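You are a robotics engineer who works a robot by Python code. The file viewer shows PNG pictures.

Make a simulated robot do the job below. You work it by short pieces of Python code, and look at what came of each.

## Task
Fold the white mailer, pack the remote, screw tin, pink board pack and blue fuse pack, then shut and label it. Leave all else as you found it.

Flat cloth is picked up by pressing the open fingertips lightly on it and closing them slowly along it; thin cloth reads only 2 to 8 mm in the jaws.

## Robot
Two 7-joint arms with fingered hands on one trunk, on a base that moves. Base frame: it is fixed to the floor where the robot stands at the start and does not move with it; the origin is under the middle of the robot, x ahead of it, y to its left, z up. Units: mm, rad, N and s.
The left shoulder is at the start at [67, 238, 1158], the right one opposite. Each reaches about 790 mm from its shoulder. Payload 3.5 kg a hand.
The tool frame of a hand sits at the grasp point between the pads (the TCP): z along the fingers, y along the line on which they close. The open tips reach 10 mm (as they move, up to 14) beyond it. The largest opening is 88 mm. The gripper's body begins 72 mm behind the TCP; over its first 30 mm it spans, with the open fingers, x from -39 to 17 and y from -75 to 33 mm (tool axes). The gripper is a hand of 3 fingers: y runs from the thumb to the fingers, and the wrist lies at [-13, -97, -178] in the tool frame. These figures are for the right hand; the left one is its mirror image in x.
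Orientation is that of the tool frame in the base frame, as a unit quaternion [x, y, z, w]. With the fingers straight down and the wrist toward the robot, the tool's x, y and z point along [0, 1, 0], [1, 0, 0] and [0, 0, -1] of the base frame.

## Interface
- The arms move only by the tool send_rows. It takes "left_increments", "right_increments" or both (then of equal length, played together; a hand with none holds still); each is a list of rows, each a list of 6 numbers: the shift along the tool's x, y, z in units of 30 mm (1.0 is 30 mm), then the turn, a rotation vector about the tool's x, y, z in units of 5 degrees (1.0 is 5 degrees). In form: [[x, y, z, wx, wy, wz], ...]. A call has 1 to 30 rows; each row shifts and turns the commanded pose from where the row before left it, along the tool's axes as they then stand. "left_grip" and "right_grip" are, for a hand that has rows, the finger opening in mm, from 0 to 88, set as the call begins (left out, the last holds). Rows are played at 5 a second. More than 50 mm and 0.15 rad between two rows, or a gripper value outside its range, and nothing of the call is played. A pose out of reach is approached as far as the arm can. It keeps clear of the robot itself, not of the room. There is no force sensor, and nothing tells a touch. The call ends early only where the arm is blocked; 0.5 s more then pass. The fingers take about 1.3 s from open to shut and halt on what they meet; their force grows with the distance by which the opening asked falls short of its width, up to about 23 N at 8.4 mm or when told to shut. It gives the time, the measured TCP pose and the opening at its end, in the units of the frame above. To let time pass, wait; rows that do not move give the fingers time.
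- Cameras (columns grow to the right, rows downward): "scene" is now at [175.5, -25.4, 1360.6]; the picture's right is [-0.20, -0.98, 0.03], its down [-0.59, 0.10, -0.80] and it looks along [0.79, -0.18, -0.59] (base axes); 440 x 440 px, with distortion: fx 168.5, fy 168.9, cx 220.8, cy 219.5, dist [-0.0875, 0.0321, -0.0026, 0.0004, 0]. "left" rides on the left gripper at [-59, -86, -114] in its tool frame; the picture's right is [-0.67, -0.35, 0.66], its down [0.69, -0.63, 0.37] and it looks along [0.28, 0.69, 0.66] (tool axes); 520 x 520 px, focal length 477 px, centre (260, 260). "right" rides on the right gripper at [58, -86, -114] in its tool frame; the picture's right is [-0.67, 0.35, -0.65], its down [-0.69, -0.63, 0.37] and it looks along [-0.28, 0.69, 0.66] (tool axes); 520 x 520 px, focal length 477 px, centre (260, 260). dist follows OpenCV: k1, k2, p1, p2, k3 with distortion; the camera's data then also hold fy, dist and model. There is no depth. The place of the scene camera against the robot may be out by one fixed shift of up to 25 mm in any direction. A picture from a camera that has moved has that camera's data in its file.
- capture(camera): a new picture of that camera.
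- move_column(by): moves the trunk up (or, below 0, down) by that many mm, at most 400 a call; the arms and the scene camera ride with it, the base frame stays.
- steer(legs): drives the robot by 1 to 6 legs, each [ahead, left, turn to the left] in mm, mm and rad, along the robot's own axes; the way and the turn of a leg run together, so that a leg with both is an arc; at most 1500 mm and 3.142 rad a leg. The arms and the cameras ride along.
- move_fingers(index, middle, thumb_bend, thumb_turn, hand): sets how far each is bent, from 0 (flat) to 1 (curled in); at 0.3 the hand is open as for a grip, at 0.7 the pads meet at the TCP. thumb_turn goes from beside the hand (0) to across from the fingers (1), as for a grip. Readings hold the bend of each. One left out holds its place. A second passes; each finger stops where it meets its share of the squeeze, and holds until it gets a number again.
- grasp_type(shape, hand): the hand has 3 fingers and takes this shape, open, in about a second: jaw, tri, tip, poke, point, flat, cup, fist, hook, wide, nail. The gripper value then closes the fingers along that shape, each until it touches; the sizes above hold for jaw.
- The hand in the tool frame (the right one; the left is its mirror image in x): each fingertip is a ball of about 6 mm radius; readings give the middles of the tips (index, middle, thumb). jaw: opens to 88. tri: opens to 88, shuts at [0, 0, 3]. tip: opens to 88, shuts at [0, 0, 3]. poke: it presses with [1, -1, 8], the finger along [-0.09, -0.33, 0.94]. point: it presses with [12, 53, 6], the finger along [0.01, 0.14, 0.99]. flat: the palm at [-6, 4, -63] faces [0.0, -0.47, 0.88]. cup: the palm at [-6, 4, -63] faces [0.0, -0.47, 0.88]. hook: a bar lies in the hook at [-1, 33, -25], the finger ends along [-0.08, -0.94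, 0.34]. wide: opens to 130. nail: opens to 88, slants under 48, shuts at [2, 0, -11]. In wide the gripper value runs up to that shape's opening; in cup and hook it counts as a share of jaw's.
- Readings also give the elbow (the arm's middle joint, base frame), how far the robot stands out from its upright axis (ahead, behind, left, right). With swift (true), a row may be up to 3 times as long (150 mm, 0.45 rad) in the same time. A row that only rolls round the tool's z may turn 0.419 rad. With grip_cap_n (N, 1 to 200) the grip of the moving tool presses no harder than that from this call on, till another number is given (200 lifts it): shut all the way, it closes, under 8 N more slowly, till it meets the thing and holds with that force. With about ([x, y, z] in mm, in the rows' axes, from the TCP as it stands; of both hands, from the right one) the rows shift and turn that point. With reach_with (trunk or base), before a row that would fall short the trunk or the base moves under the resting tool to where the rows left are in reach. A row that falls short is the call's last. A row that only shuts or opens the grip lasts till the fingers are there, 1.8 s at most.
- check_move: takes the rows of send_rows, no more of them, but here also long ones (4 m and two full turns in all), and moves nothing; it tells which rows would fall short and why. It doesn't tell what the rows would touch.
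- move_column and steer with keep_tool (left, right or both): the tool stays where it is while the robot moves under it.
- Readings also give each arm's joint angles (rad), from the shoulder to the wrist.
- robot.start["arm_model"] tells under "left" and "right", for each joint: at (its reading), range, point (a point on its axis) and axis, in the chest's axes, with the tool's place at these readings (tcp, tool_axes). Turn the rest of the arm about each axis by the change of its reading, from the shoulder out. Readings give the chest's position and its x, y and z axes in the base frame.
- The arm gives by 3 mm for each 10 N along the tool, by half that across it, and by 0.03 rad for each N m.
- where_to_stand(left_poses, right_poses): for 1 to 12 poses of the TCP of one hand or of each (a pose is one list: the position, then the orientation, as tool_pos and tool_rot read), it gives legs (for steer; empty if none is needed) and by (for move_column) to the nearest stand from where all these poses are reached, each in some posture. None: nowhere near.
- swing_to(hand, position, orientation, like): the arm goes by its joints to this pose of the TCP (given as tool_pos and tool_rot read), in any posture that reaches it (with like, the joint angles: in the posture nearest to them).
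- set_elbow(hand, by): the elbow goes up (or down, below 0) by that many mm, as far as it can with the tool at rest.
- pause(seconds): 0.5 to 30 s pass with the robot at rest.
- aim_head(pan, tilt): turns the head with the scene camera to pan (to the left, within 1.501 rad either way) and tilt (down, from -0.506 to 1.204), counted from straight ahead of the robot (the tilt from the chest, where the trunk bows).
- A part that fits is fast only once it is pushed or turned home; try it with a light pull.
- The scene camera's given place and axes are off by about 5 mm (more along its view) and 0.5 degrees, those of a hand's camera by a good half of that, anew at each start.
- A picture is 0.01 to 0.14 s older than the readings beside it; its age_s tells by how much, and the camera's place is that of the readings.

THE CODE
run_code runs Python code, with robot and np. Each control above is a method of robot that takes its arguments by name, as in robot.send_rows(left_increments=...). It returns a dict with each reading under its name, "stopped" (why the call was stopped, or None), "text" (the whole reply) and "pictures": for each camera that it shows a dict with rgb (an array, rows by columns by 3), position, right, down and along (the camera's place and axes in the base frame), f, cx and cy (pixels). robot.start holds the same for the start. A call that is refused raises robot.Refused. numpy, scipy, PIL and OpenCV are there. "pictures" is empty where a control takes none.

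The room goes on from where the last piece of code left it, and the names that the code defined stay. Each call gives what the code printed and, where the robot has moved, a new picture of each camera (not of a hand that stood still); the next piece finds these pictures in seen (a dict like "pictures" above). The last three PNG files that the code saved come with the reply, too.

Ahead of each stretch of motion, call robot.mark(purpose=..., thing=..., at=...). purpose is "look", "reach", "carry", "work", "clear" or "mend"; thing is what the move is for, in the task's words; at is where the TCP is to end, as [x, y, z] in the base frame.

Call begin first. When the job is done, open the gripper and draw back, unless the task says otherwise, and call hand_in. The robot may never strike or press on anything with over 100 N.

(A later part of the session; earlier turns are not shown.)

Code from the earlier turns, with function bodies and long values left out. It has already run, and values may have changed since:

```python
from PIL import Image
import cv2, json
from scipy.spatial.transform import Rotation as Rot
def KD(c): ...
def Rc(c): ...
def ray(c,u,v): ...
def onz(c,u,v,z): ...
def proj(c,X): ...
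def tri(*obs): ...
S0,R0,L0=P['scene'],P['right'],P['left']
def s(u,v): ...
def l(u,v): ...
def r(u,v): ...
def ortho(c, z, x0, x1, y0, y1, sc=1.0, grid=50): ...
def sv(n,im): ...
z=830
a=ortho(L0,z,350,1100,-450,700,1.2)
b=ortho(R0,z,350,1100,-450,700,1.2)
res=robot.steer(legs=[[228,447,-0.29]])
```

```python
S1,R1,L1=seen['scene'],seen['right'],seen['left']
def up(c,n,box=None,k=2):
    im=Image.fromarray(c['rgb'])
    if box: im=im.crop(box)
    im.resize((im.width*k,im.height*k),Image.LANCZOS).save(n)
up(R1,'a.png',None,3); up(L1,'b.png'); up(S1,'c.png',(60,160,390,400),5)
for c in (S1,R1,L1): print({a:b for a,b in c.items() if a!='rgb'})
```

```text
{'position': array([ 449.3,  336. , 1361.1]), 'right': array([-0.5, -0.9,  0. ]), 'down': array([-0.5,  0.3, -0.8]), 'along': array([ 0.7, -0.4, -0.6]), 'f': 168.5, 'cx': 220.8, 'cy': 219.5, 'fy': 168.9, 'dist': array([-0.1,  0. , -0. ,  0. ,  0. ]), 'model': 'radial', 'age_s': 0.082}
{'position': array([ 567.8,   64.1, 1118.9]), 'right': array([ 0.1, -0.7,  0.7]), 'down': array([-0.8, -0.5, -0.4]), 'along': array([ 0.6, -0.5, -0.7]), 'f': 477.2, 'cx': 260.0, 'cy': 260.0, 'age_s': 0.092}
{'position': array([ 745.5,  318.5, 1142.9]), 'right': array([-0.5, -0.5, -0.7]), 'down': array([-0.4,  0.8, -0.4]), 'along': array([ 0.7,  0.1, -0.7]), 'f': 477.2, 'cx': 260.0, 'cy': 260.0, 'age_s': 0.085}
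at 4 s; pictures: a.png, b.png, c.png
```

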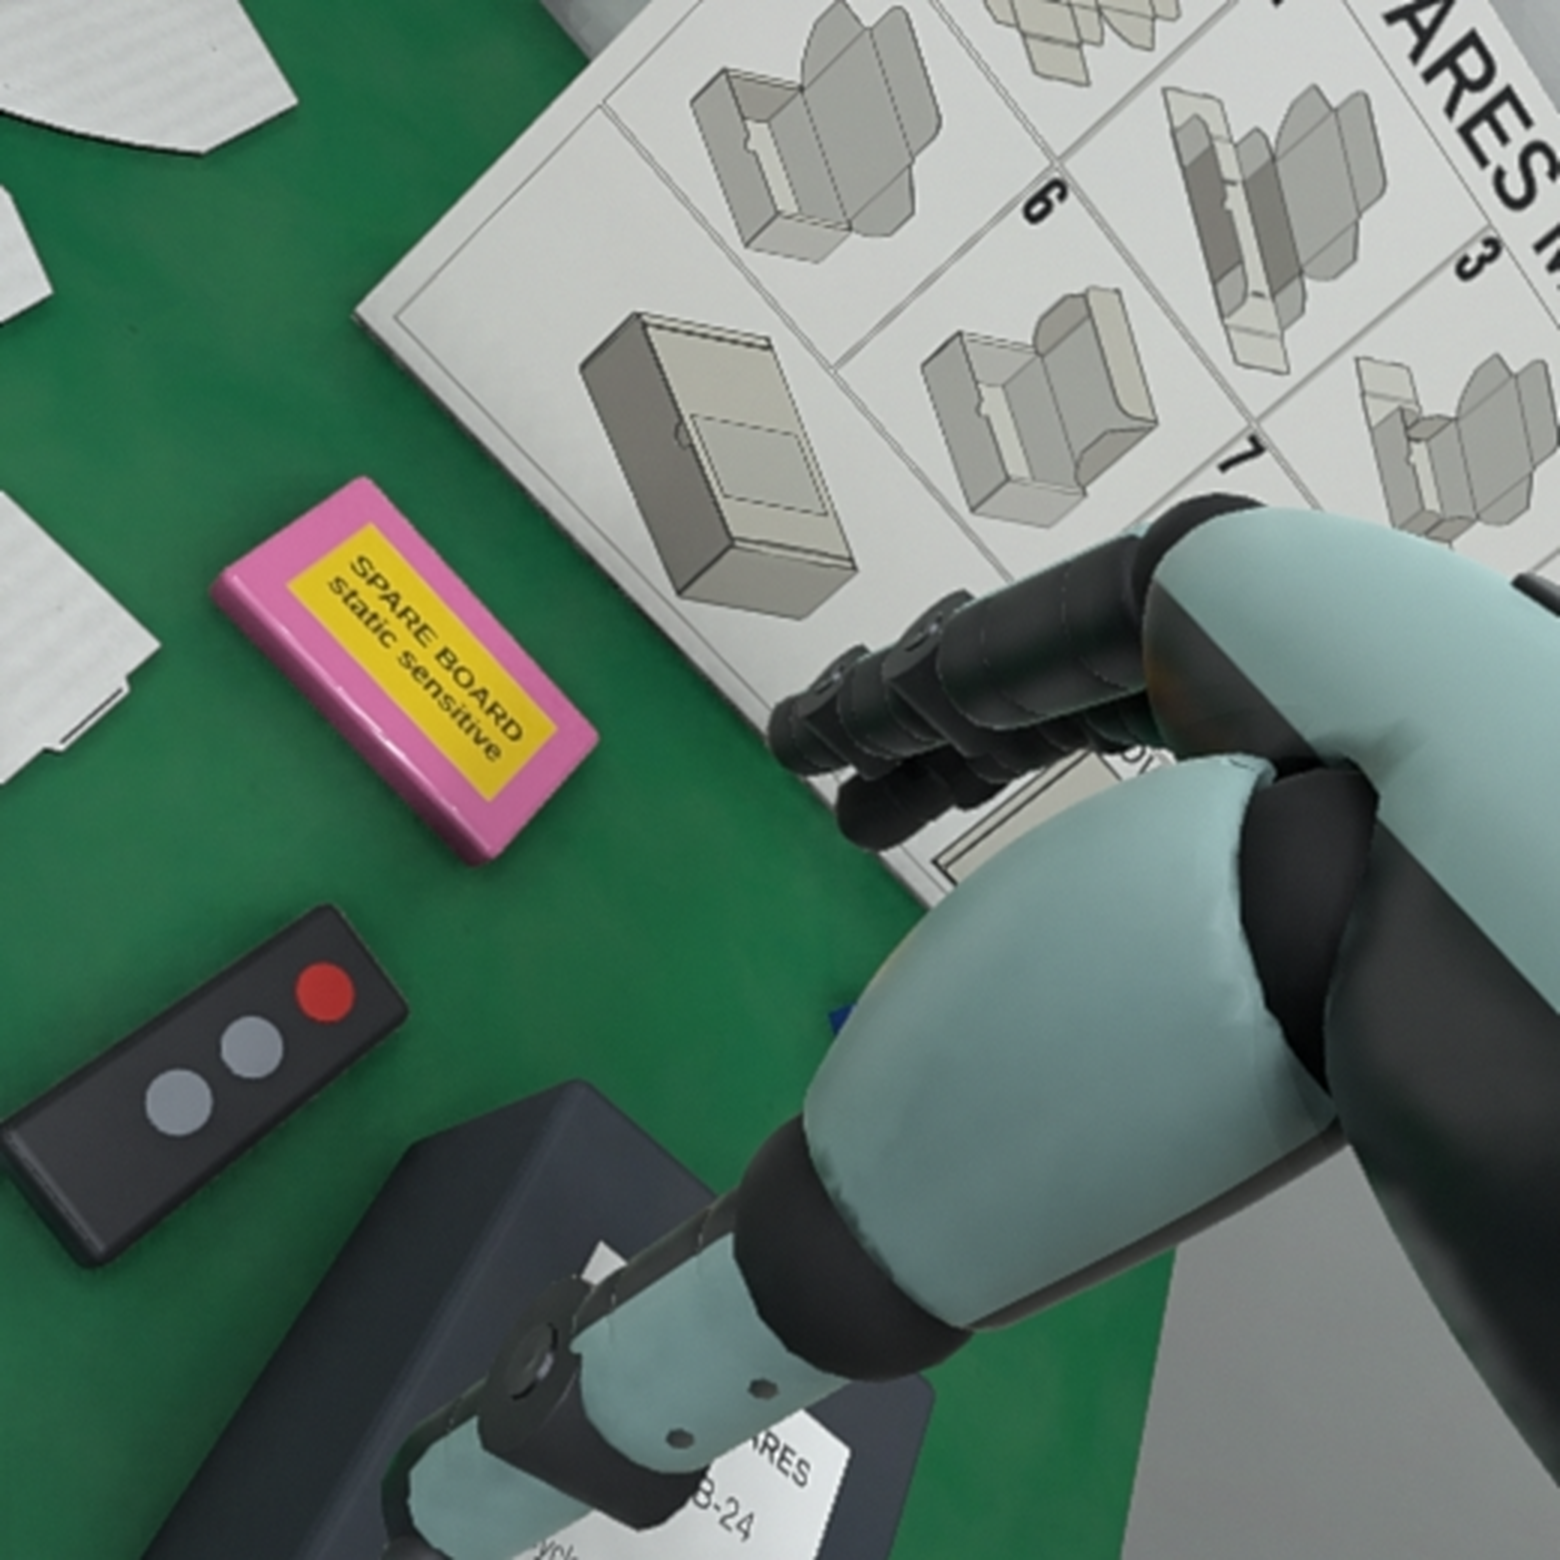

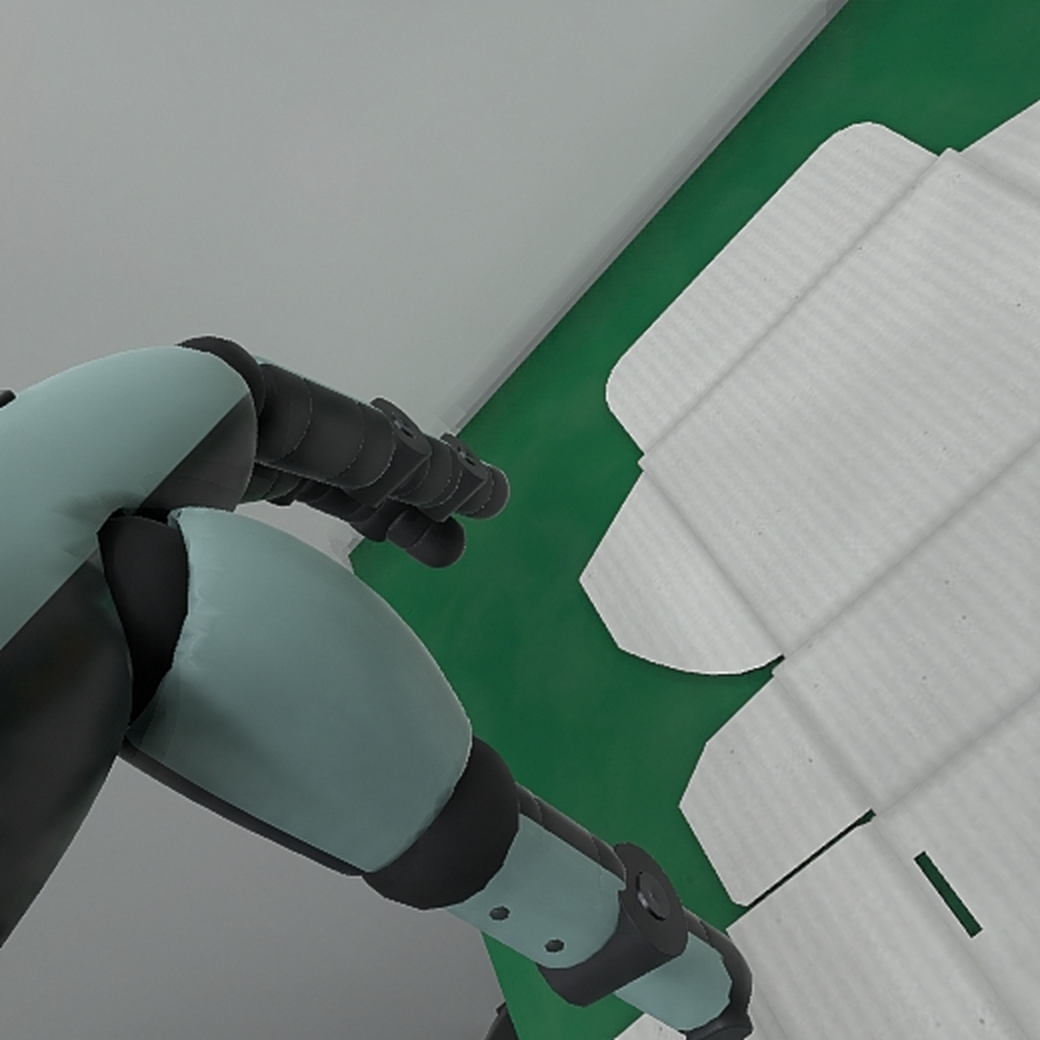

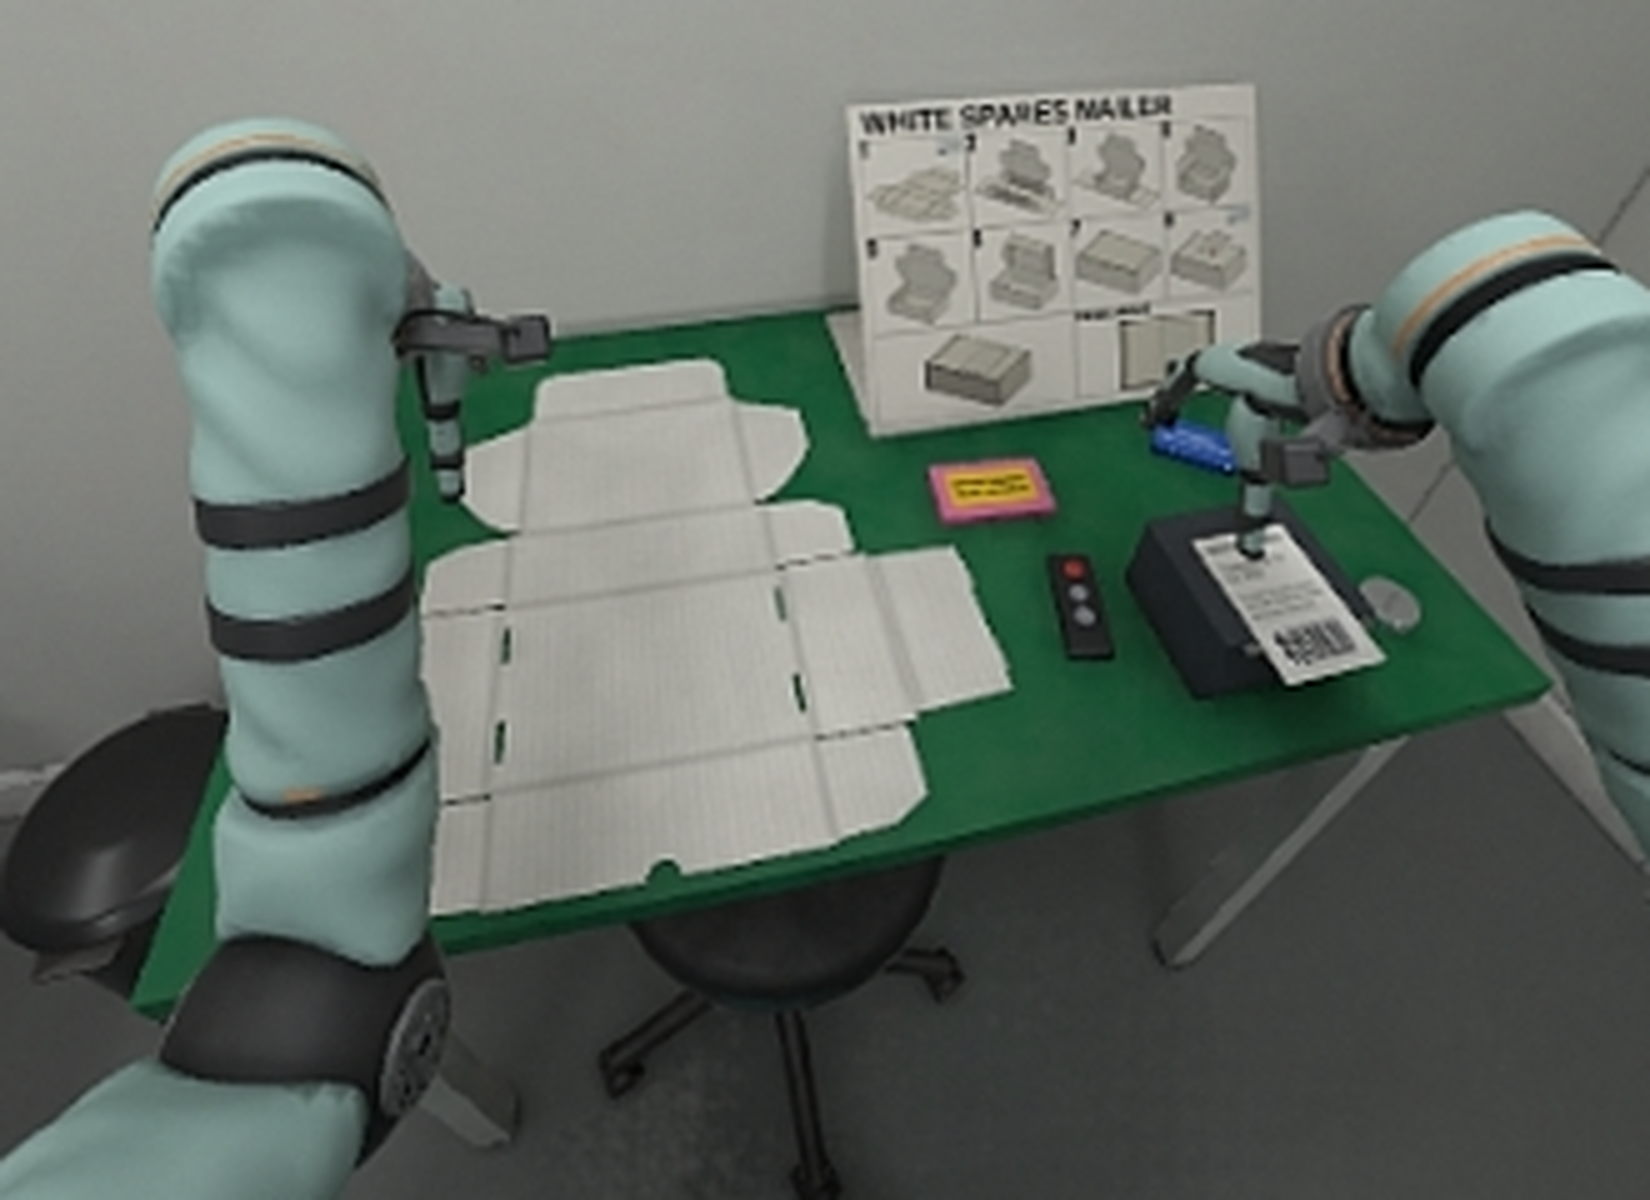

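```python
def px(c,u,v,k=2,o=(0,0)): return (c,o[0]+(u+.5)/k-.5,o[1]+(v+.5)/k-.5)
def r1(u,v): return px(R1,u,v,3)
def l1(u,v): return px(L1,u,v,2)
def s1(u,v): return px(S1,u,v,5,(60,160))
print('dustR tip',tri(l(571,216),r1(298,102)))
print('dustR 2',tri(l(585,265),r1(204,152)))
print('earR',tri(l(631,345),r1(53,291)))
print('innerR far',tri(l(795,331),r1(161,645)))
print('red',tri(l(1010,279),r1(325,992)))
print('grey1',tri(l(1022,325),r1(252,1047)))
print('board bl',tri(l(668,199),r1(355,313)))
print('yellow',tri(l(917,112),r1(559,727)),tri(l(765,209),r1(371,521)),tri(l(785,260),r1(287,581)),tri(l(942,162),r1(489,803)))
print('lid corner R',tri(l(495,246),l1(948,148)))
print('left inner near',tri(l(164,918),s(190,618)))
print('dispenser corner',tri(r(225,154),r1(933,1386)))
print('label corner',tri(r(137,108),r1(851,1449)))
print('tin',tri(s(1292,730),s1(1391,601)))
print('red',tri(s(963,608),s1(1073,568)))
print('innerR far',tri(s(872,565),s1(955,546)),tri(s(828,694),s1(1014,688)))
print('table corner',tri(s(1432,865),s1(1548,682)),tri(s(47,708),s1(134,1003)))
```

```text
dustR tip (array([966.5,  63.4, 811. ]), [1.5, 1.5])
dustR 2 (array([919.7,  76.3, 813.3]), [1.5, 1.5])
earR (array([849.5,  86.6, 808. ]), [1.5, 1.5])
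innerR far (array([768.8,  27.2, 813.7]), [1.4, 1.4])
red (array([703.6, -36.2, 821.2]), [1.9, 1.9])
grey1 (array([685.7, -25.6, 820.2]), [1.9, 1.9])
board bl (array([900.5,  21.4, 815. ]), [2.6, 2.6])
yellow (array([805.9, -74. , 817.9]), [1.6, 1.6]) (array([828.8,  -3.6, 823. ]), [1.9, 1.9]) (array([803.7,   7.5, 814.6]), [1.9, 1.9]) (array([768.5, -59.1, 823.3]), [2.0, 2.0])
lid corner R (array([1022.9,  110.8,  803.9]), [0.4, 0.4])
left inner near (array([782. , 513.4, 811.8]), [7.9, 7.9])
dispenser corner (array([ 653.6, -186. ,  870.2]), [0.3, 0.3])
label corner (array([ 633.6, -159.7,  873.2]), [0.3, 0.3])
tin (array([ 543.9, -253.9,  810.5]), [0.4, 0.4])
red (array([692.2, -54. , 809.4]), [0.3, 0.3])
innerR far (array([759.6,  10.4, 799.3]), [0.1, 0.1]) (array([640.4,  45.7, 796.4]), [0.2, 0.2])
table corner (array([ 444.5, -310.8,  793.2]), [0.3, 0.3]) (array([723.4, 588.3, 785.2]), [0.5, 0.5])
at 4 s; pictures: none, as the robot has not moved
```

```python
class Fr:
    def __init__(s,o,th): s.o=np.array(o,float); s.th=th; s.R=Rot.from_euler('z',th).as_matrix()
    def w(s,p): return np.array(p,float)@s.R.T+s.o
    def l(s,p): return (np.array(p,float)-s.o)@s.R
T=Fr([778,283,805],-0.297)
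def orthoF(c,F,z,x0,x1,y0,y1,sc=1.0,grid=50):
    H=int((x1-x0)*sc);W=int((y1-y0)*sc)
    xs=x1-(np.arange(H)+.5)/sc; ys=y1-(np.arange(W)+.5)/sc
    X,Y=np.meshgrid(xs,ys,indexing='ij')
    uv=proj(c,F.w(np.stack([X.ravel(),Y.ravel(),np.full(X.size,z)],1))).astype(np.float32)
    im=cv2.remap(np.ascontiguousarray(c['rgb']),uv[:,0].reshape(H,W),uv[:,1].reshape(H,W),cv2.INTER_CUBIC)
    if grid:
        ov=im.copy()
        for x in np.arange(np.ceil(x0/grid)*grid,x1,grid):
            v=int((x1-x)*sc); cv2.line(ov,(0,v),(W,v),(255,160,0),1)
            for q in (im,ov): cv2.putText(q,str(int(x)),(2,v-2),0,0.4,(255,60,60),1)
        for y in np.arange(np.ceil(y0/grid)*grid,y1,grid):
            u=int((y1-y)*sc); cv2.line(ov,(u,0),(u,H),(255,160,0),1)
            for q in (im,ov): cv2.putText(q,str(int(y)),(u+2,12),0,0.4,(255,60,60),1)
        im=cv2.addWeighted(im,0.7,ov,0.3,0)
    return im
sv('a.png',orthoF(L0,T,2,-180,400,-400,320,2))
sv('b.png',np.maximum(orthoF(L1,T,2,-180,400,-400,320,2),orthoF(R1,T,2,-180,400,-400,320,2)))
sv('c.png',orthoF(S1,T,2,-180,400,-400,320,2))
```

```text
at 4 s; pictures: a.png, b.png, c.png
```

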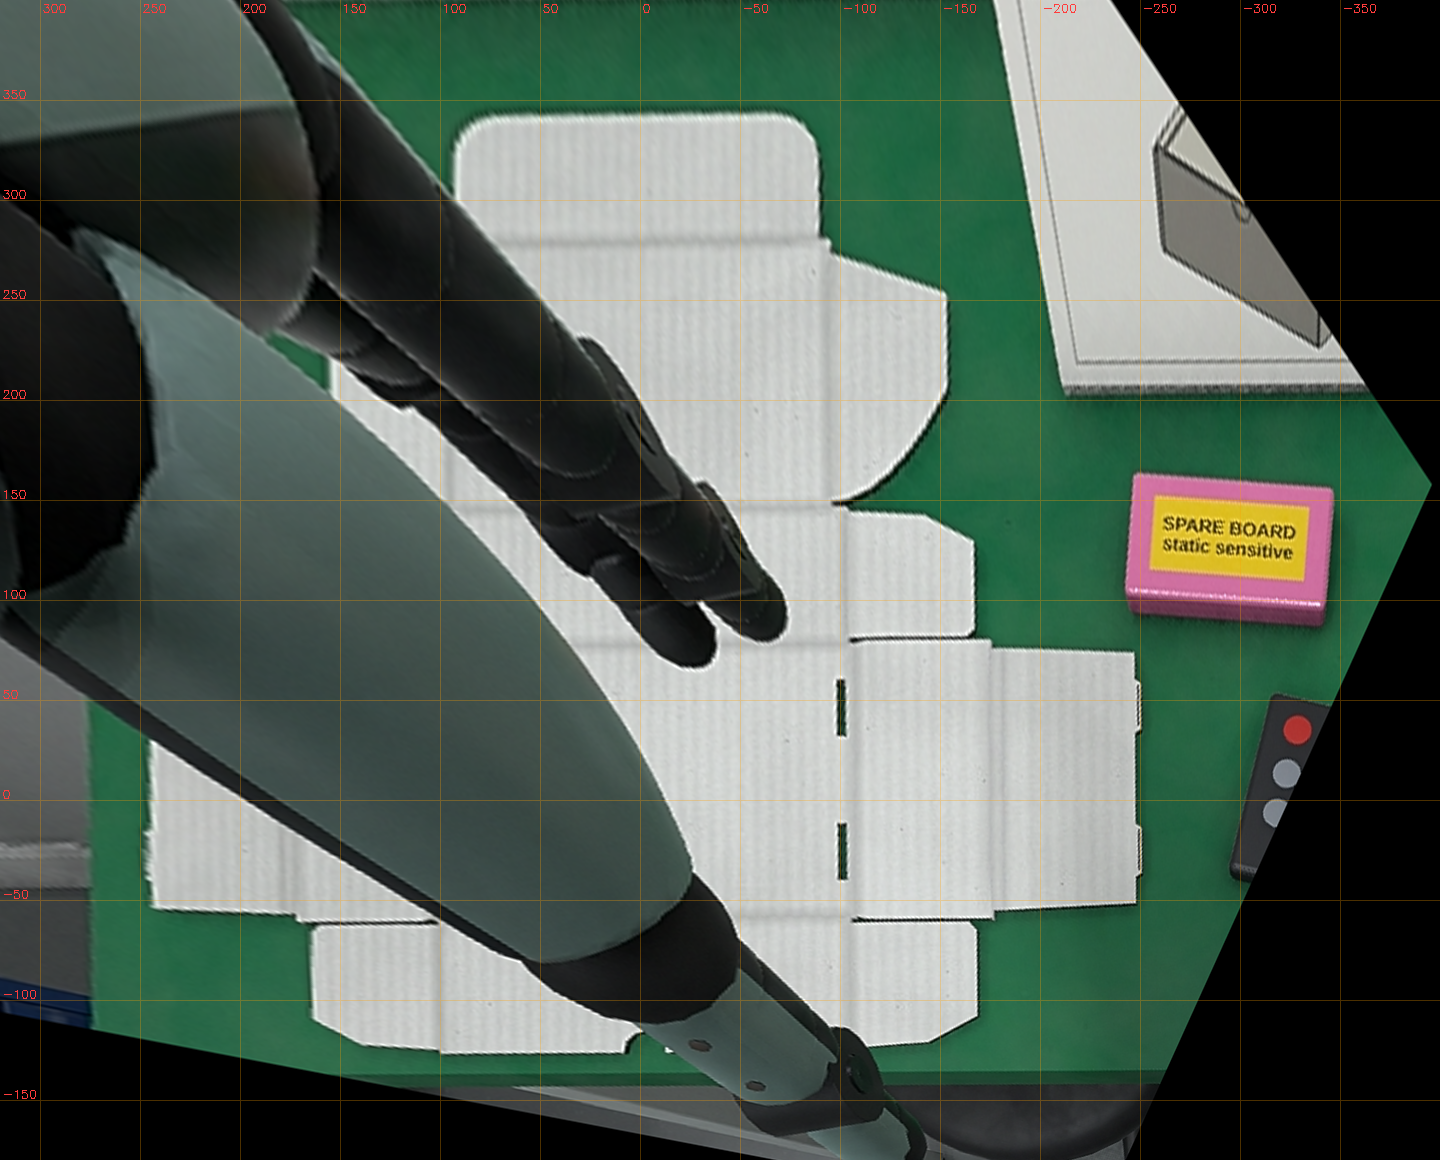

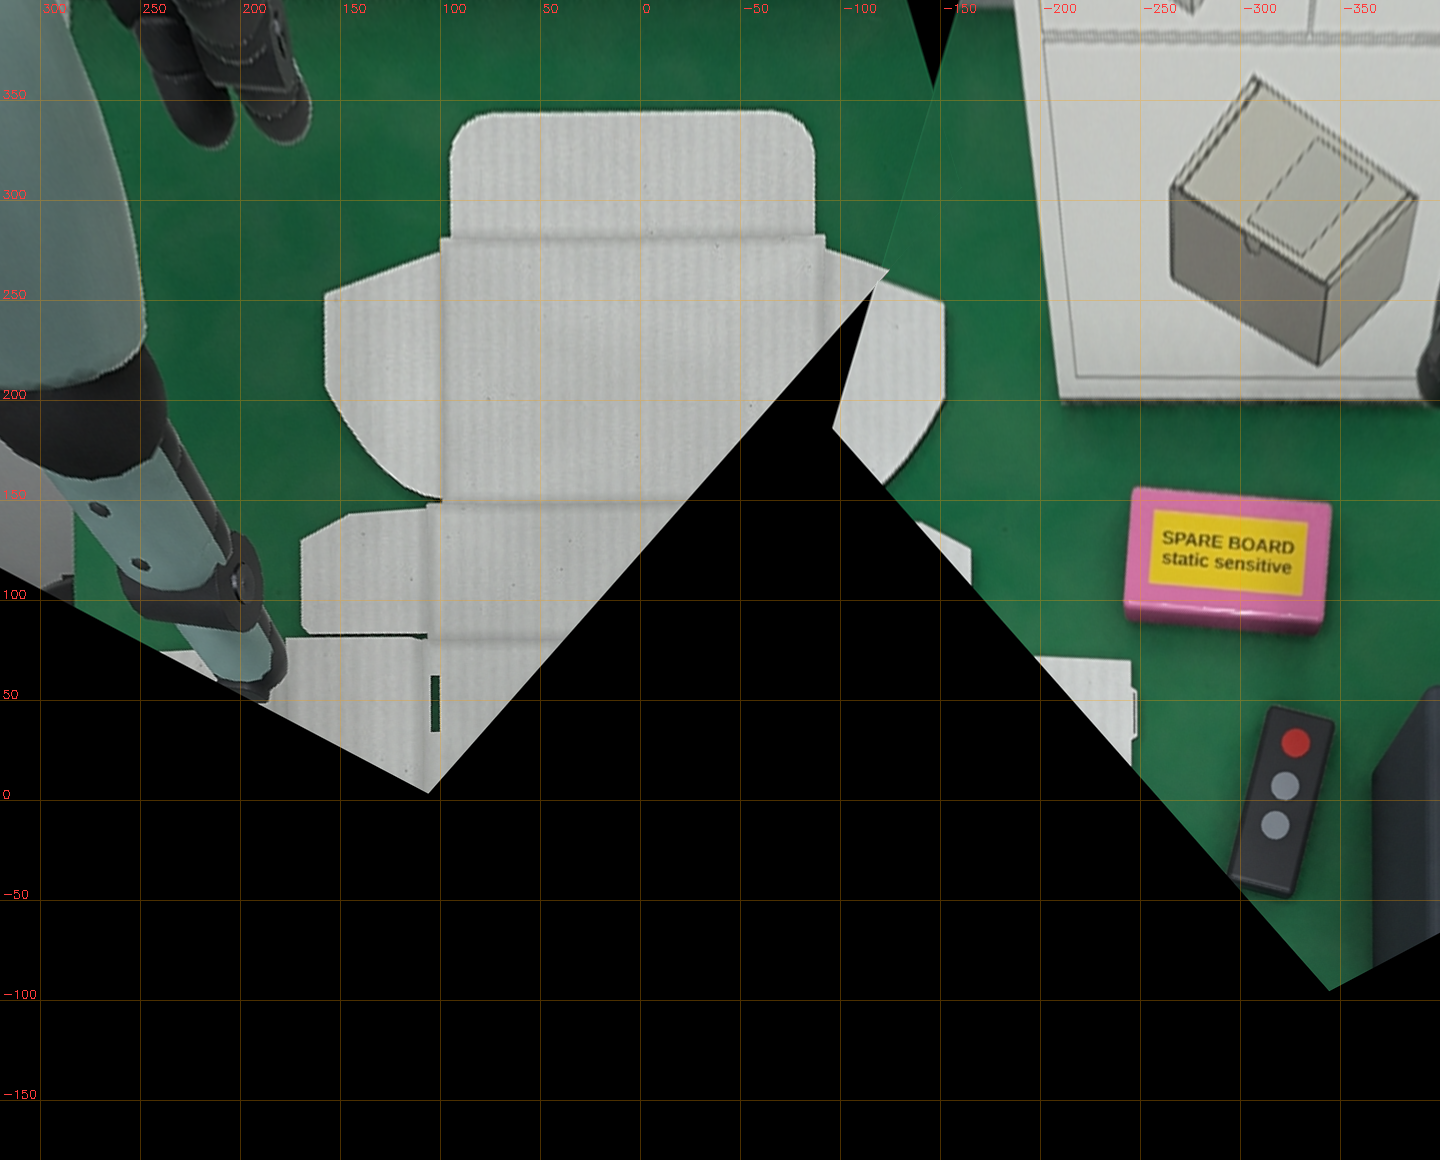

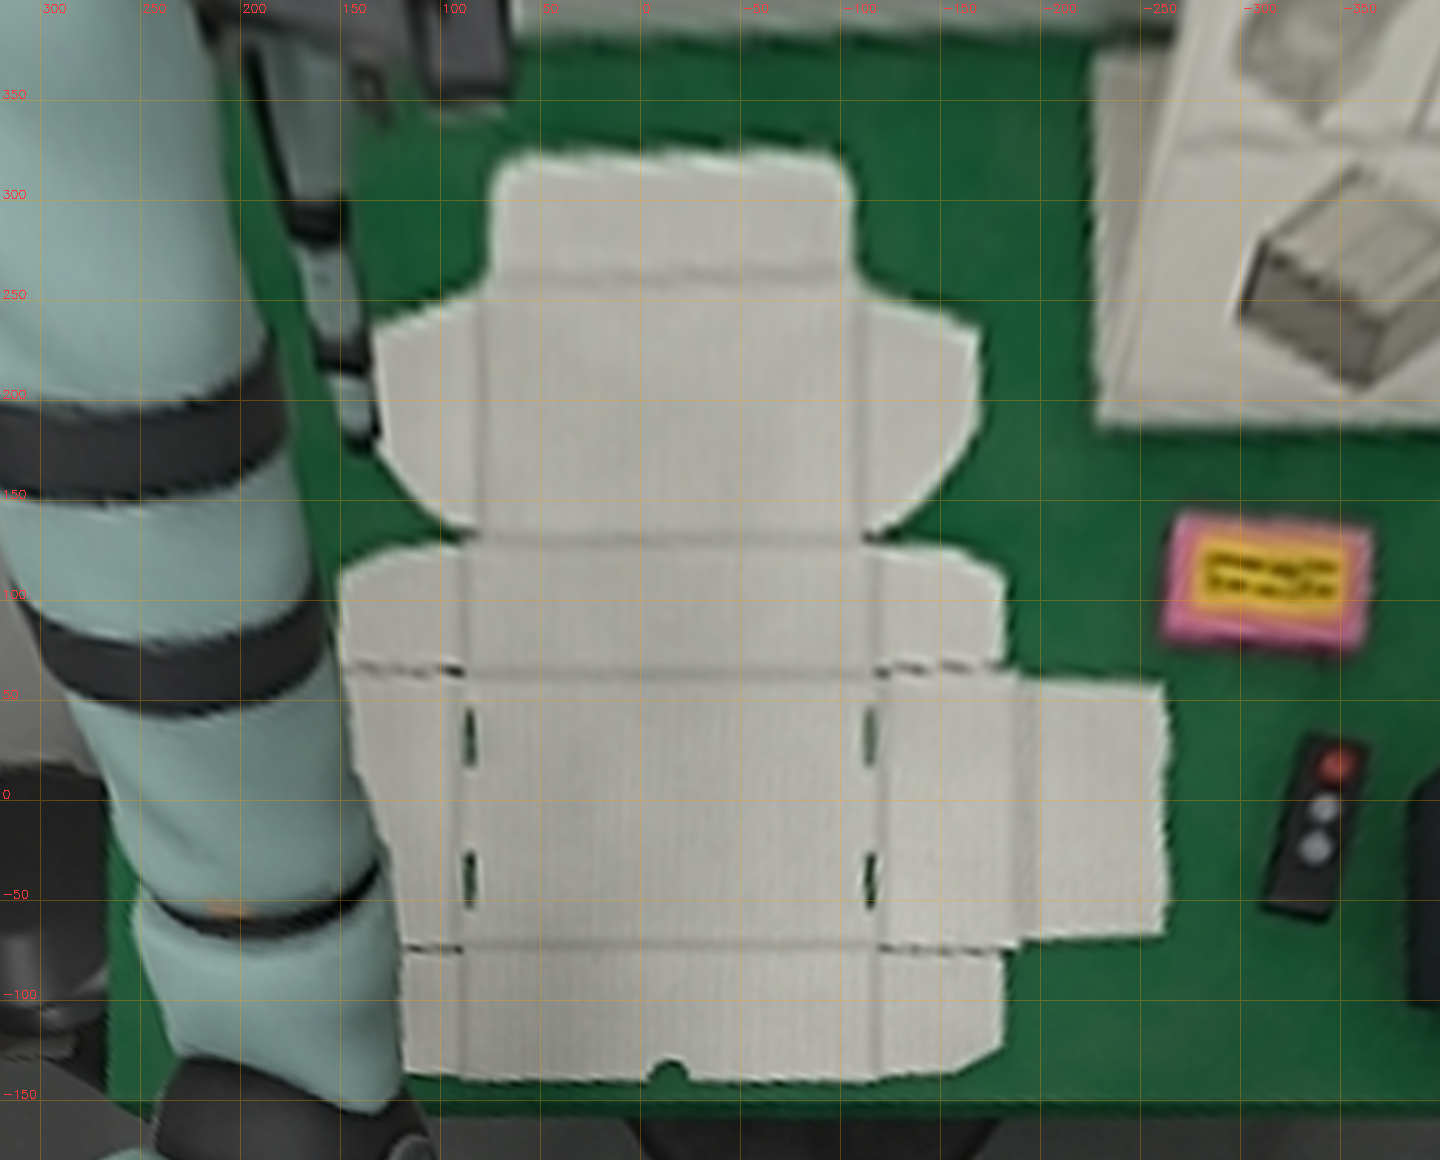

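```python
st=res
def pose(st,h): return np.array(st[h+'_tool_pos'],float),Rot.from_quat(st[h+'_tool_rot']).as_matrix()
def toolview(c,p,R,x=0,sc=5):
    ys=np.arange(-90,110,1/sc); zs=np.arange(-120,30,1/sc)
    Z,Y=np.meshgrid(zs,ys,indexing='ij')
    pts=np.stack([np.full(Y.size,x),Y.ravel(),Z.ravel()],1)@R.T+p
    uv=proj(c,pts).astype(np.float32)
    im=cv2.remap(np.ascontiguousarray(c['rgb']),uv[:,0].reshape(Y.shape),uv[:,1].reshape(Y.shape),cv2.INTER_CUBIC)
    im=(255*(im/255.)**0.6).astype(np.uint8)
    for y in range(-80,110,20):
        u=int((y+90)*sc); cv2.line(im,(u,0),(u,im.shape[0]),(255,160,0),1); cv2.putText(im,str(y),(u+2,12),0,0.4,(255,0,0),1)
    for z in range(-120,30,20):
        v=int((z+120)*sc); cv2.line(im,(0,v),(im.shape[1],v),(255,160,0),1); cv2.putText(im,str(z),(2,v-2),0,0.4,(255,0,0),1)
    return im
sv('a.png',toolview(R1,*pose(st,'right'),x=4))
up(L0,'b.png',(260,140,470,420),6)
up(R1,'c.png',(0,0,130,280),6)
```

```text
at 4 s; pictures: a.png, b.png, c.png
```

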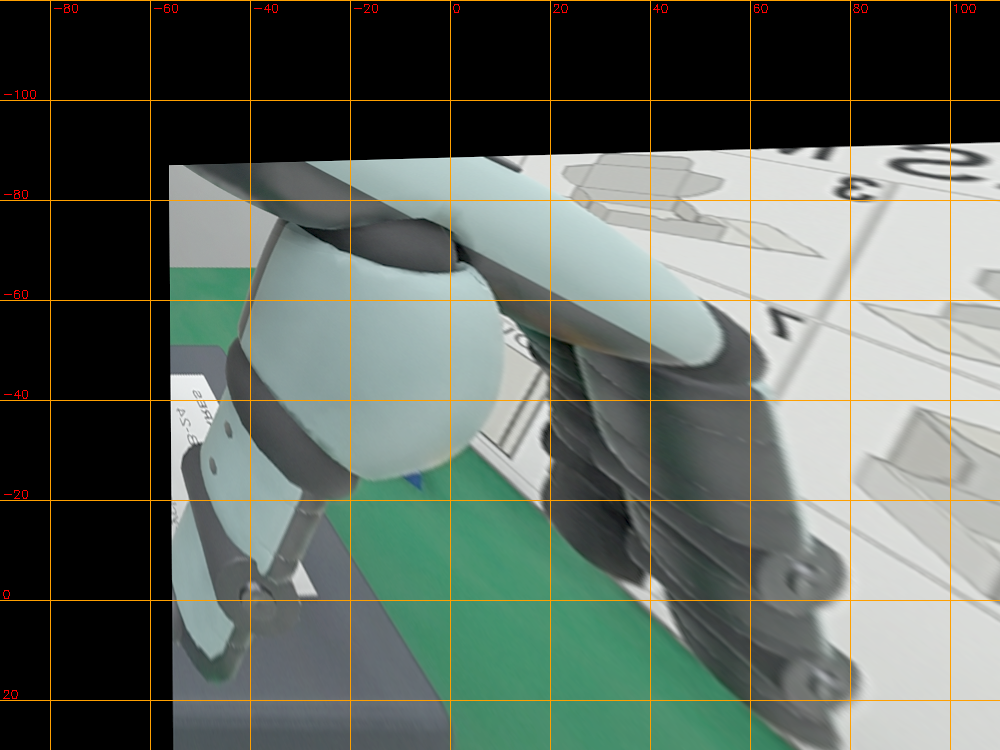

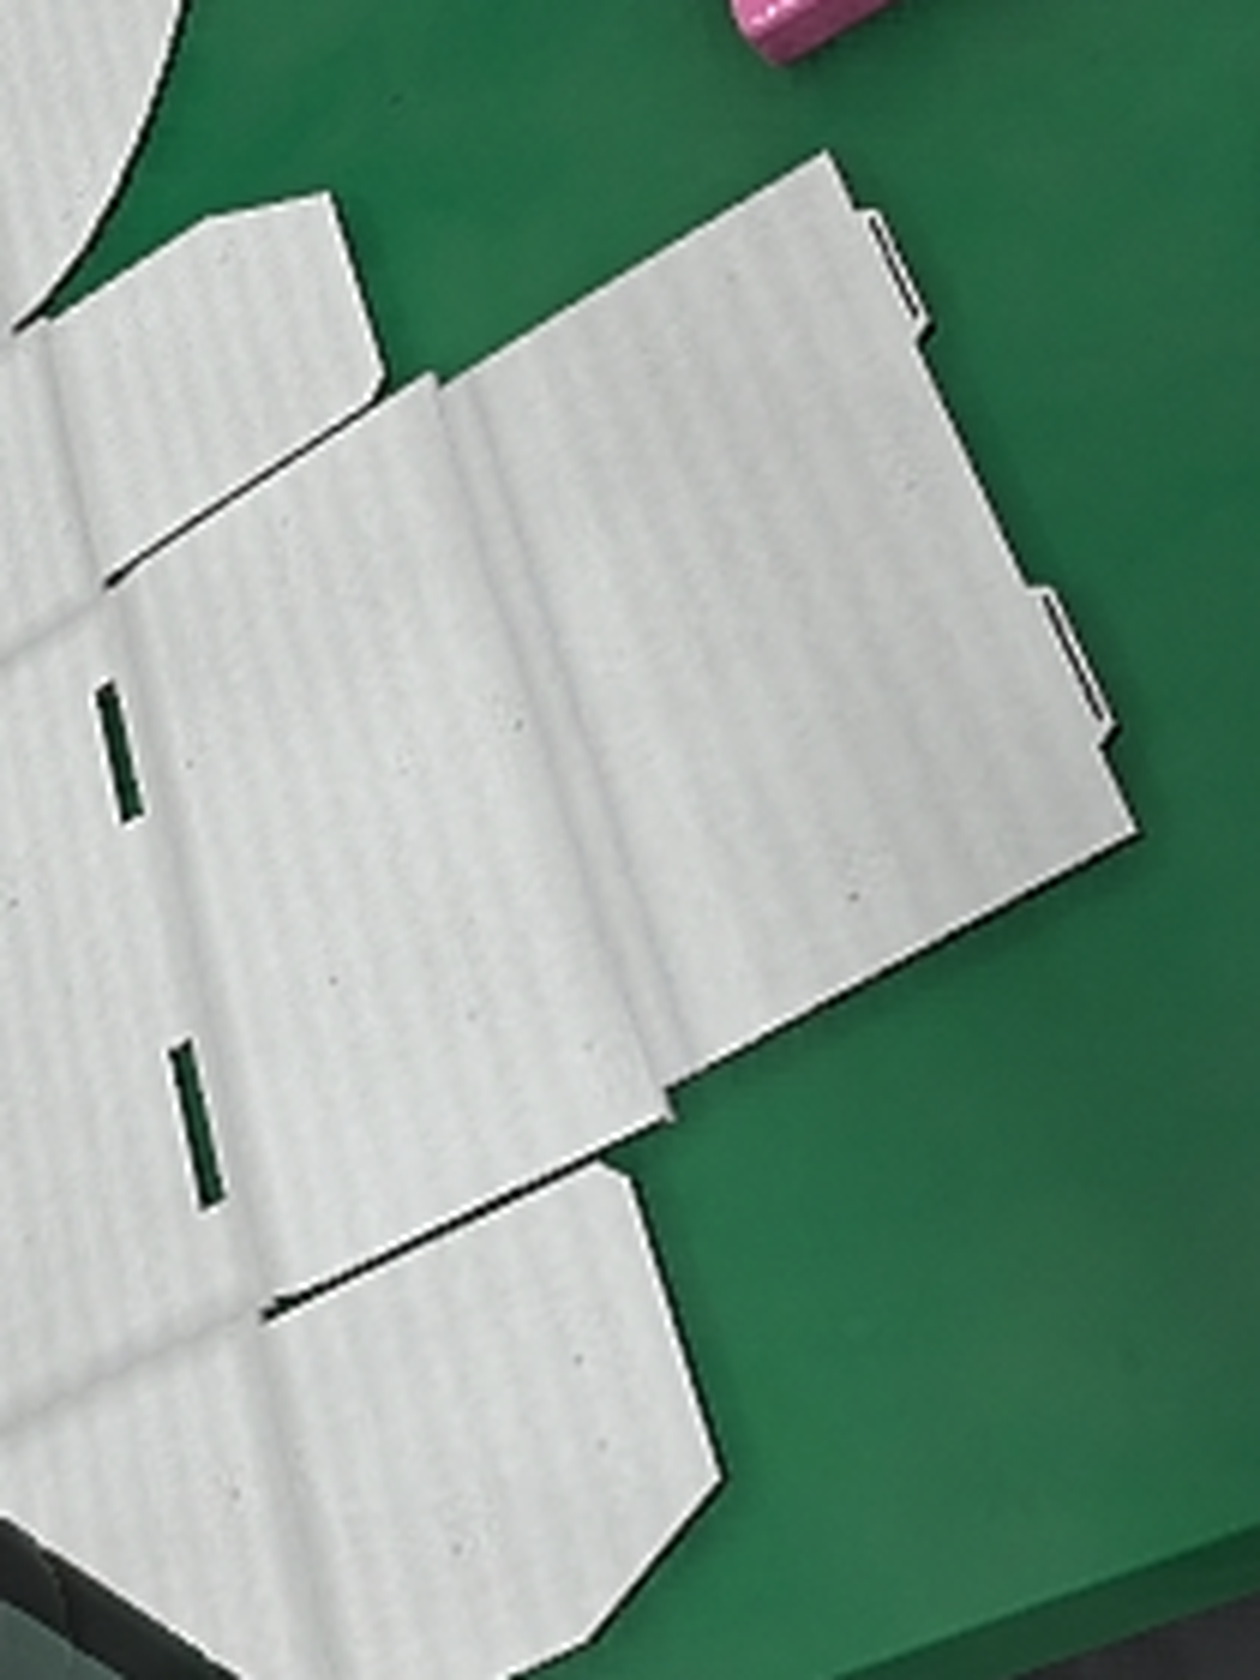

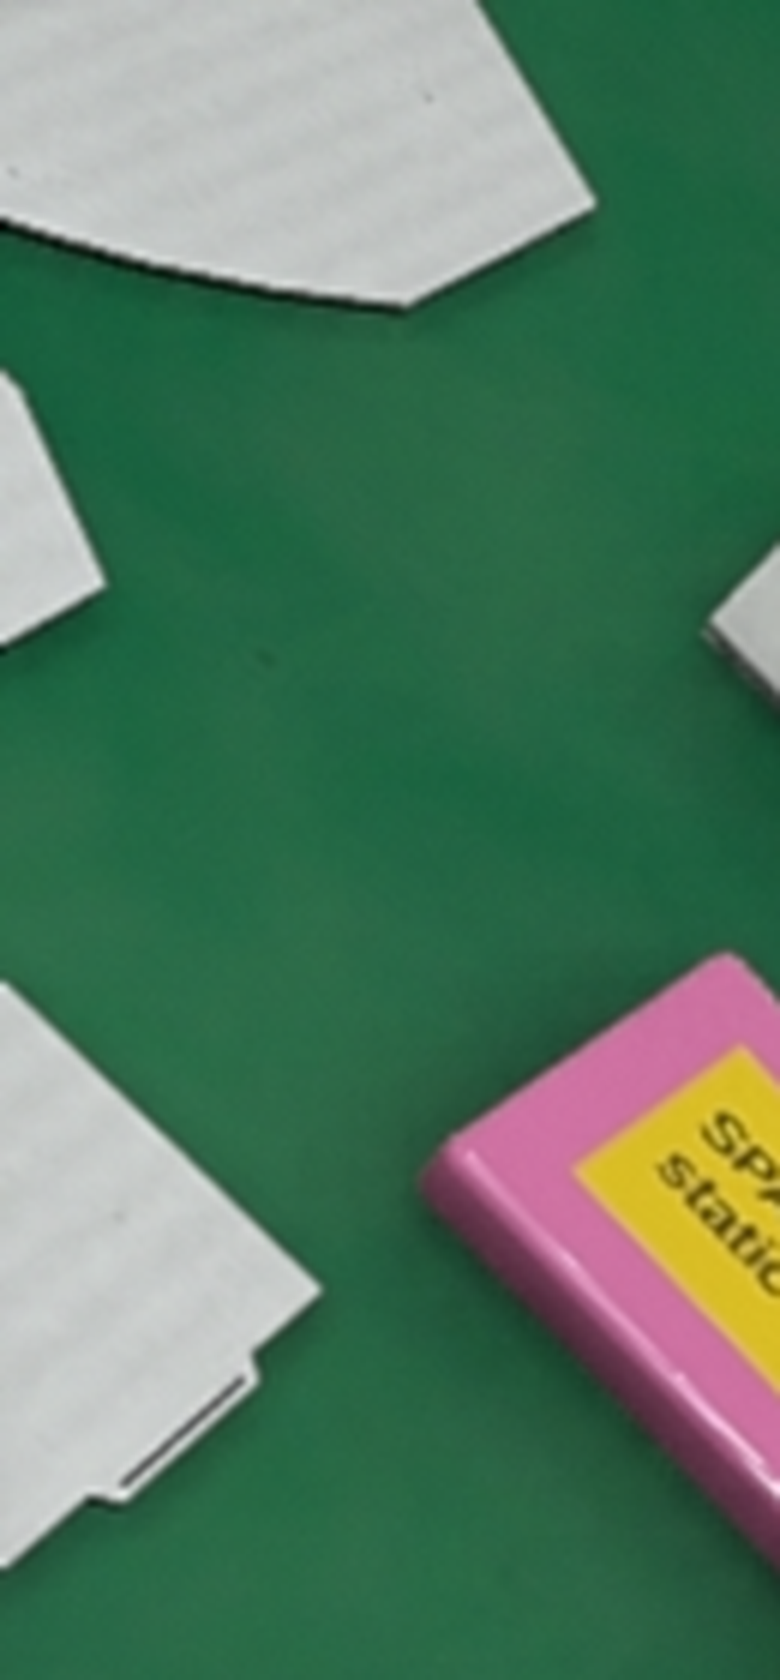

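```python
from scipy.optimize import least_squares
from scipy.ndimage import map_coordinates
dim=dict(W2=68.5,L2=106.5,H=68.,FW=102.5,EL=63.,SH=68.,ST=7.,IH=65.,IW0=66.,IW1=63.,OW=69.5,LL=133.,LW=96.,DL=58.,TL=64.,TW=91.,SY=101.3,BH=68.,
         e0=2.8,e1=66.,e2=64.,es=40.,e3=50.,d1=105.,d2=59.,d0=126.)
ANG=['f','b','lid','tuck','efL','efR','ebL','ebR','dL','dR','sL','sR','tL','tR','iL','iR']
def hinge(par,org,udir,ang):
    # par=(o,ex,ey,n); org,udir in parent 2D; child: u outward, v = n x u
    o,ex,ey,n=par; O=o+org[0]*ex+org[1]*ey; u=udir[0]*ex+udir[1]*ey; v=np.cross(n,u)
    a=np.radians(ang); return (O,u*np.cos(a)+n*np.sin(a),v,n*np.cos(a)-u*np.sin(a))
def panels(ps,A,d=None):
    d=d or dim; g=lambda k:A.get(k,0.)
    Rb=Rot.from_euler('z',ps[3]).as_matrix()
    if len(ps)>4: Rb=Rb@Rot.from_euler('xy',ps[4:6]).as_matrix()
    base=(np.array(ps[:3],float),Rb[:,0],Rb[:,1],Rb[:,2]); out={}
    W2,L2,FW=d['W2'],d['L2'],d['FW']
    out['base']=(base,[(-W2,-L2),(W2,-L2),(W2,L2),(-W2,L2)],[])
    f=hinge(base,(-W2,0),(-1,0),g('f')); H=d['H']
    out['f']=(f,[(0,-FW),(H,-FW),(H,-9),(H-6.4,-6.4),(H-9,0),(H-6.4,6.4),(H,9),(H,FW),(0,FW)],[1,6])
    b=hinge(base,(W2,0),(1,0),g('b')); BH=d['BH']
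    out['b']=(b,[(0,-FW),(BH,-FW),(BH,FW),(0,FW)],[])
    for w,fr,nm in (('f',f,'ef'),('b',b,'eb')):
        for side,sg in (('L',1),('R',-1)):
            q=sg*(1 if w=='b' else -1)
            e=hinge(fr,(0,q*FW),(0,q),g(nm+side)); m=-q
            EL=d['EL']
            out[nm+side]=(e,[(0,m*d['e0']),(EL-4,m*d['e0']),(EL,m*(d['e0']+4)),(EL,m*d['e3']),(d['es'],m*d['e2']),(0,m*d['e1'])],[2,3,4])
    lid=hinge(b,(BH,0),(1,0),g('lid')); LL,LW=d['LL'],d['LW']
    out['lid']=(lid,[(0,-LW),(LL,-LW),(LL,LW),(0,LW)],[])
    tk=hinge(lid,(LL,0),(1,0),g('tuck')); TL,TW=d['TL'],d['TW']; rr=22
    arc=[(TL-rr+rr*np.sin(t),TW-rr+rr*np.cos(t)) for t in np.linspace(0,np.pi/2,5)]
    out['tuck']=(tk,[(0,-TW)]+[(a,-b_) for a,b_ in arc]+arc[::-1]+[(0,TW)],[0,5,10])
    for side,sg in (('L',1),('R',-1)):
        e=hinge(lid,(0,sg*LW),(0,sg),g('d'+side)); m=-sg; DL=d['DL']
        out['d'+side]=(e,[(0,m*2),(10,m*3.5),(20,m*9),(33,m*21),(46,m*38),(DL,m*d['d2']),(DL,m*d['d1']),(0,m*d['d0'])],[5,6])
        o=hinge(base,(0,sg*L2),(0,sg),g('s'+side)); OW=d['OW']
        out['s'+side]=(o,[(0,-OW),(d['SH'],-OW),(d['SH'],OW),(0,OW)],[0,2])
        t=hinge(o,(d['SH'],0),(1,0),g('t'+side)); I0,I1,IH=d['IW0'],d['IW1'],d['IH']
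        out['t'+side]=(t,[(0,-I0),(d['ST'],-I0),(d['ST'],I0),(0,I0)],[])
        i=hinge(t,(d['ST'],0),(1,0),g('i'+side))
        out['i'+side]=(i,[(0,-I0),(IH,-I1),(IH,-49),(IH+3,-48),(IH+3,-24),(IH,-23),(IH,23),(IH+3,24),(IH+3,48),(IH,49),(IH,I1),(0,I0)],[0,1,5,9,10])
        for k,sx in enumerate((36,-36)):
            y=sg*d['SY']; out['slot%s%d'%(side,k)]=(base,[(sx-14,y-2),(sx+14,y-2),(sx+14,y+2),(sx-14,y+2)],[0,1,2,3])
    return out
def p3(pan): 
    (o,ex,ey,n),poly,_=pan; q=np.array(poly,float); return o+q[:,:1]*ex+q[:,1:]*ey
def overlay(c,pans,k=3,box=None,extra=None,col=(255,0,0),only=None):
    im=Image.fromarray(c['rgb']); box=box or (0,0,im.width,im.height)
    im=np.array(im.crop(box).resize(((box[2]-box[0])*k,(box[3]-box[1])*k),Image.LANCZOS))
    def U(X): return ((proj(c,X)-box[:2]+.5)*k-.5)
    for nm,pn in (pans or {}).items():
        if only and nm not in only: continue
        X=p3(pn); X=np.vstack([np.linspace(X[i],X[(i+1)%len(X)],6) for i in range(len(X))]); uv=U(X)
        for a,b in zip(uv[:-1],uv[1:]):
            if max(abs(a).max(),abs(b).max())<2e4: cv2.line(im,tuple((a*16).astype(int)),tuple((b*16).astype(int)),col,1,cv2.LINE_AA,4)
    if extra is not None:
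        for a in U(extra):
            if abs(a).max()<2e4: cv2.circle(im,tuple(a.astype(int)),3,(0,120,255),-1)
    return im
def edge_obs(c,pans,rng=6,step=5):
    g=c['rgb'][...,0].astype(float); obs=[]
    for nm,pn in pans.items():
        X=p3(pn); cen=X.mean(0)
        for e in pn[2]:
            a,b=X[e],X[(e+1)%len(X)]; Ln=np.linalg.norm(b-a); n=max(1,int(Ln/step))
            for t in (np.linspace(2.5/Ln,1-2.5/Ln,n) if n>1 else [.5]):
                p=a+t*(b-a); uv=proj(c,[p,p+(b-a)/Ln,cen]); 
                if not(8<uv[0,0]<g.shape[1]-8 and 8<uv[0,1]<g.shape[0]-8): continue
                tg=uv[1]-uv[0]; tg/=np.linalg.norm(tg); nn=np.array([-tg[1],tg[0]])
                if nn@(uv[0]-uv[2])<0: nn=-nn
                if nm.startswith('slot'): nn=-nn
                ss=np.arange(-rng,rng+.01,.25); pts=uv[0]+ss[:,None]*nn
                v=map_coordinates(g,[pts[:,1],pts[:,0]],order=1); dv=-(v[4:]-v[:-4]); 
                j=np.argmax(dv*np.exp(-(ss[2:-2]/rng)**2*.7))
                if dv[j]<35 or j<2 or j>len(dv)-3: continue
                w=v[max(0,j-8):j-1].mean()
                if w<150: continue
                lo,hi=max(0,j-3),min(len(dv),j+4); sj=(ss[2:-2][lo:hi]*dv[lo:hi]).sum()/dv[lo:hi].sum()
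                obs.append((nm,e,t,uv[0]+sj*nn,nn))
    return obs
def edge_res(c,pans,obs):
    if not obs: return np.zeros(0)
    X={nm:p3(pn) for nm,pn in pans.items()}
    p=np.array([X[nm][e]+t*(X[nm][(e+1)%len(X[nm])]-X[nm][e]) for nm,e,t,_,_ in obs])
    return ((proj(c,p)-np.array([o[3] for o in obs]))*np.array([o[4] for o in obs])).sum(1)
def adj(c,dv):
    c2=dict(c); M=Rc(c); c2['position']=c['position']+M@dv[:3]; M=M@Rot.from_rotvec(dv[3:6]).as_matrix()
    c2['right'],c2['down'],c2['along']=M.T; return c2
ps0=np.r_[T.w([11,0,2]),T.th+0.004]
pans=panels(ps0,{})
sv('a.png',overlay(L0,pans,3)); sv('b.png',overlay(L1,pans,2)); sv('c.png',overlay(R1,pans,2))
```

```text
at 4 s; pictures: a.png, b.png, c.png
```

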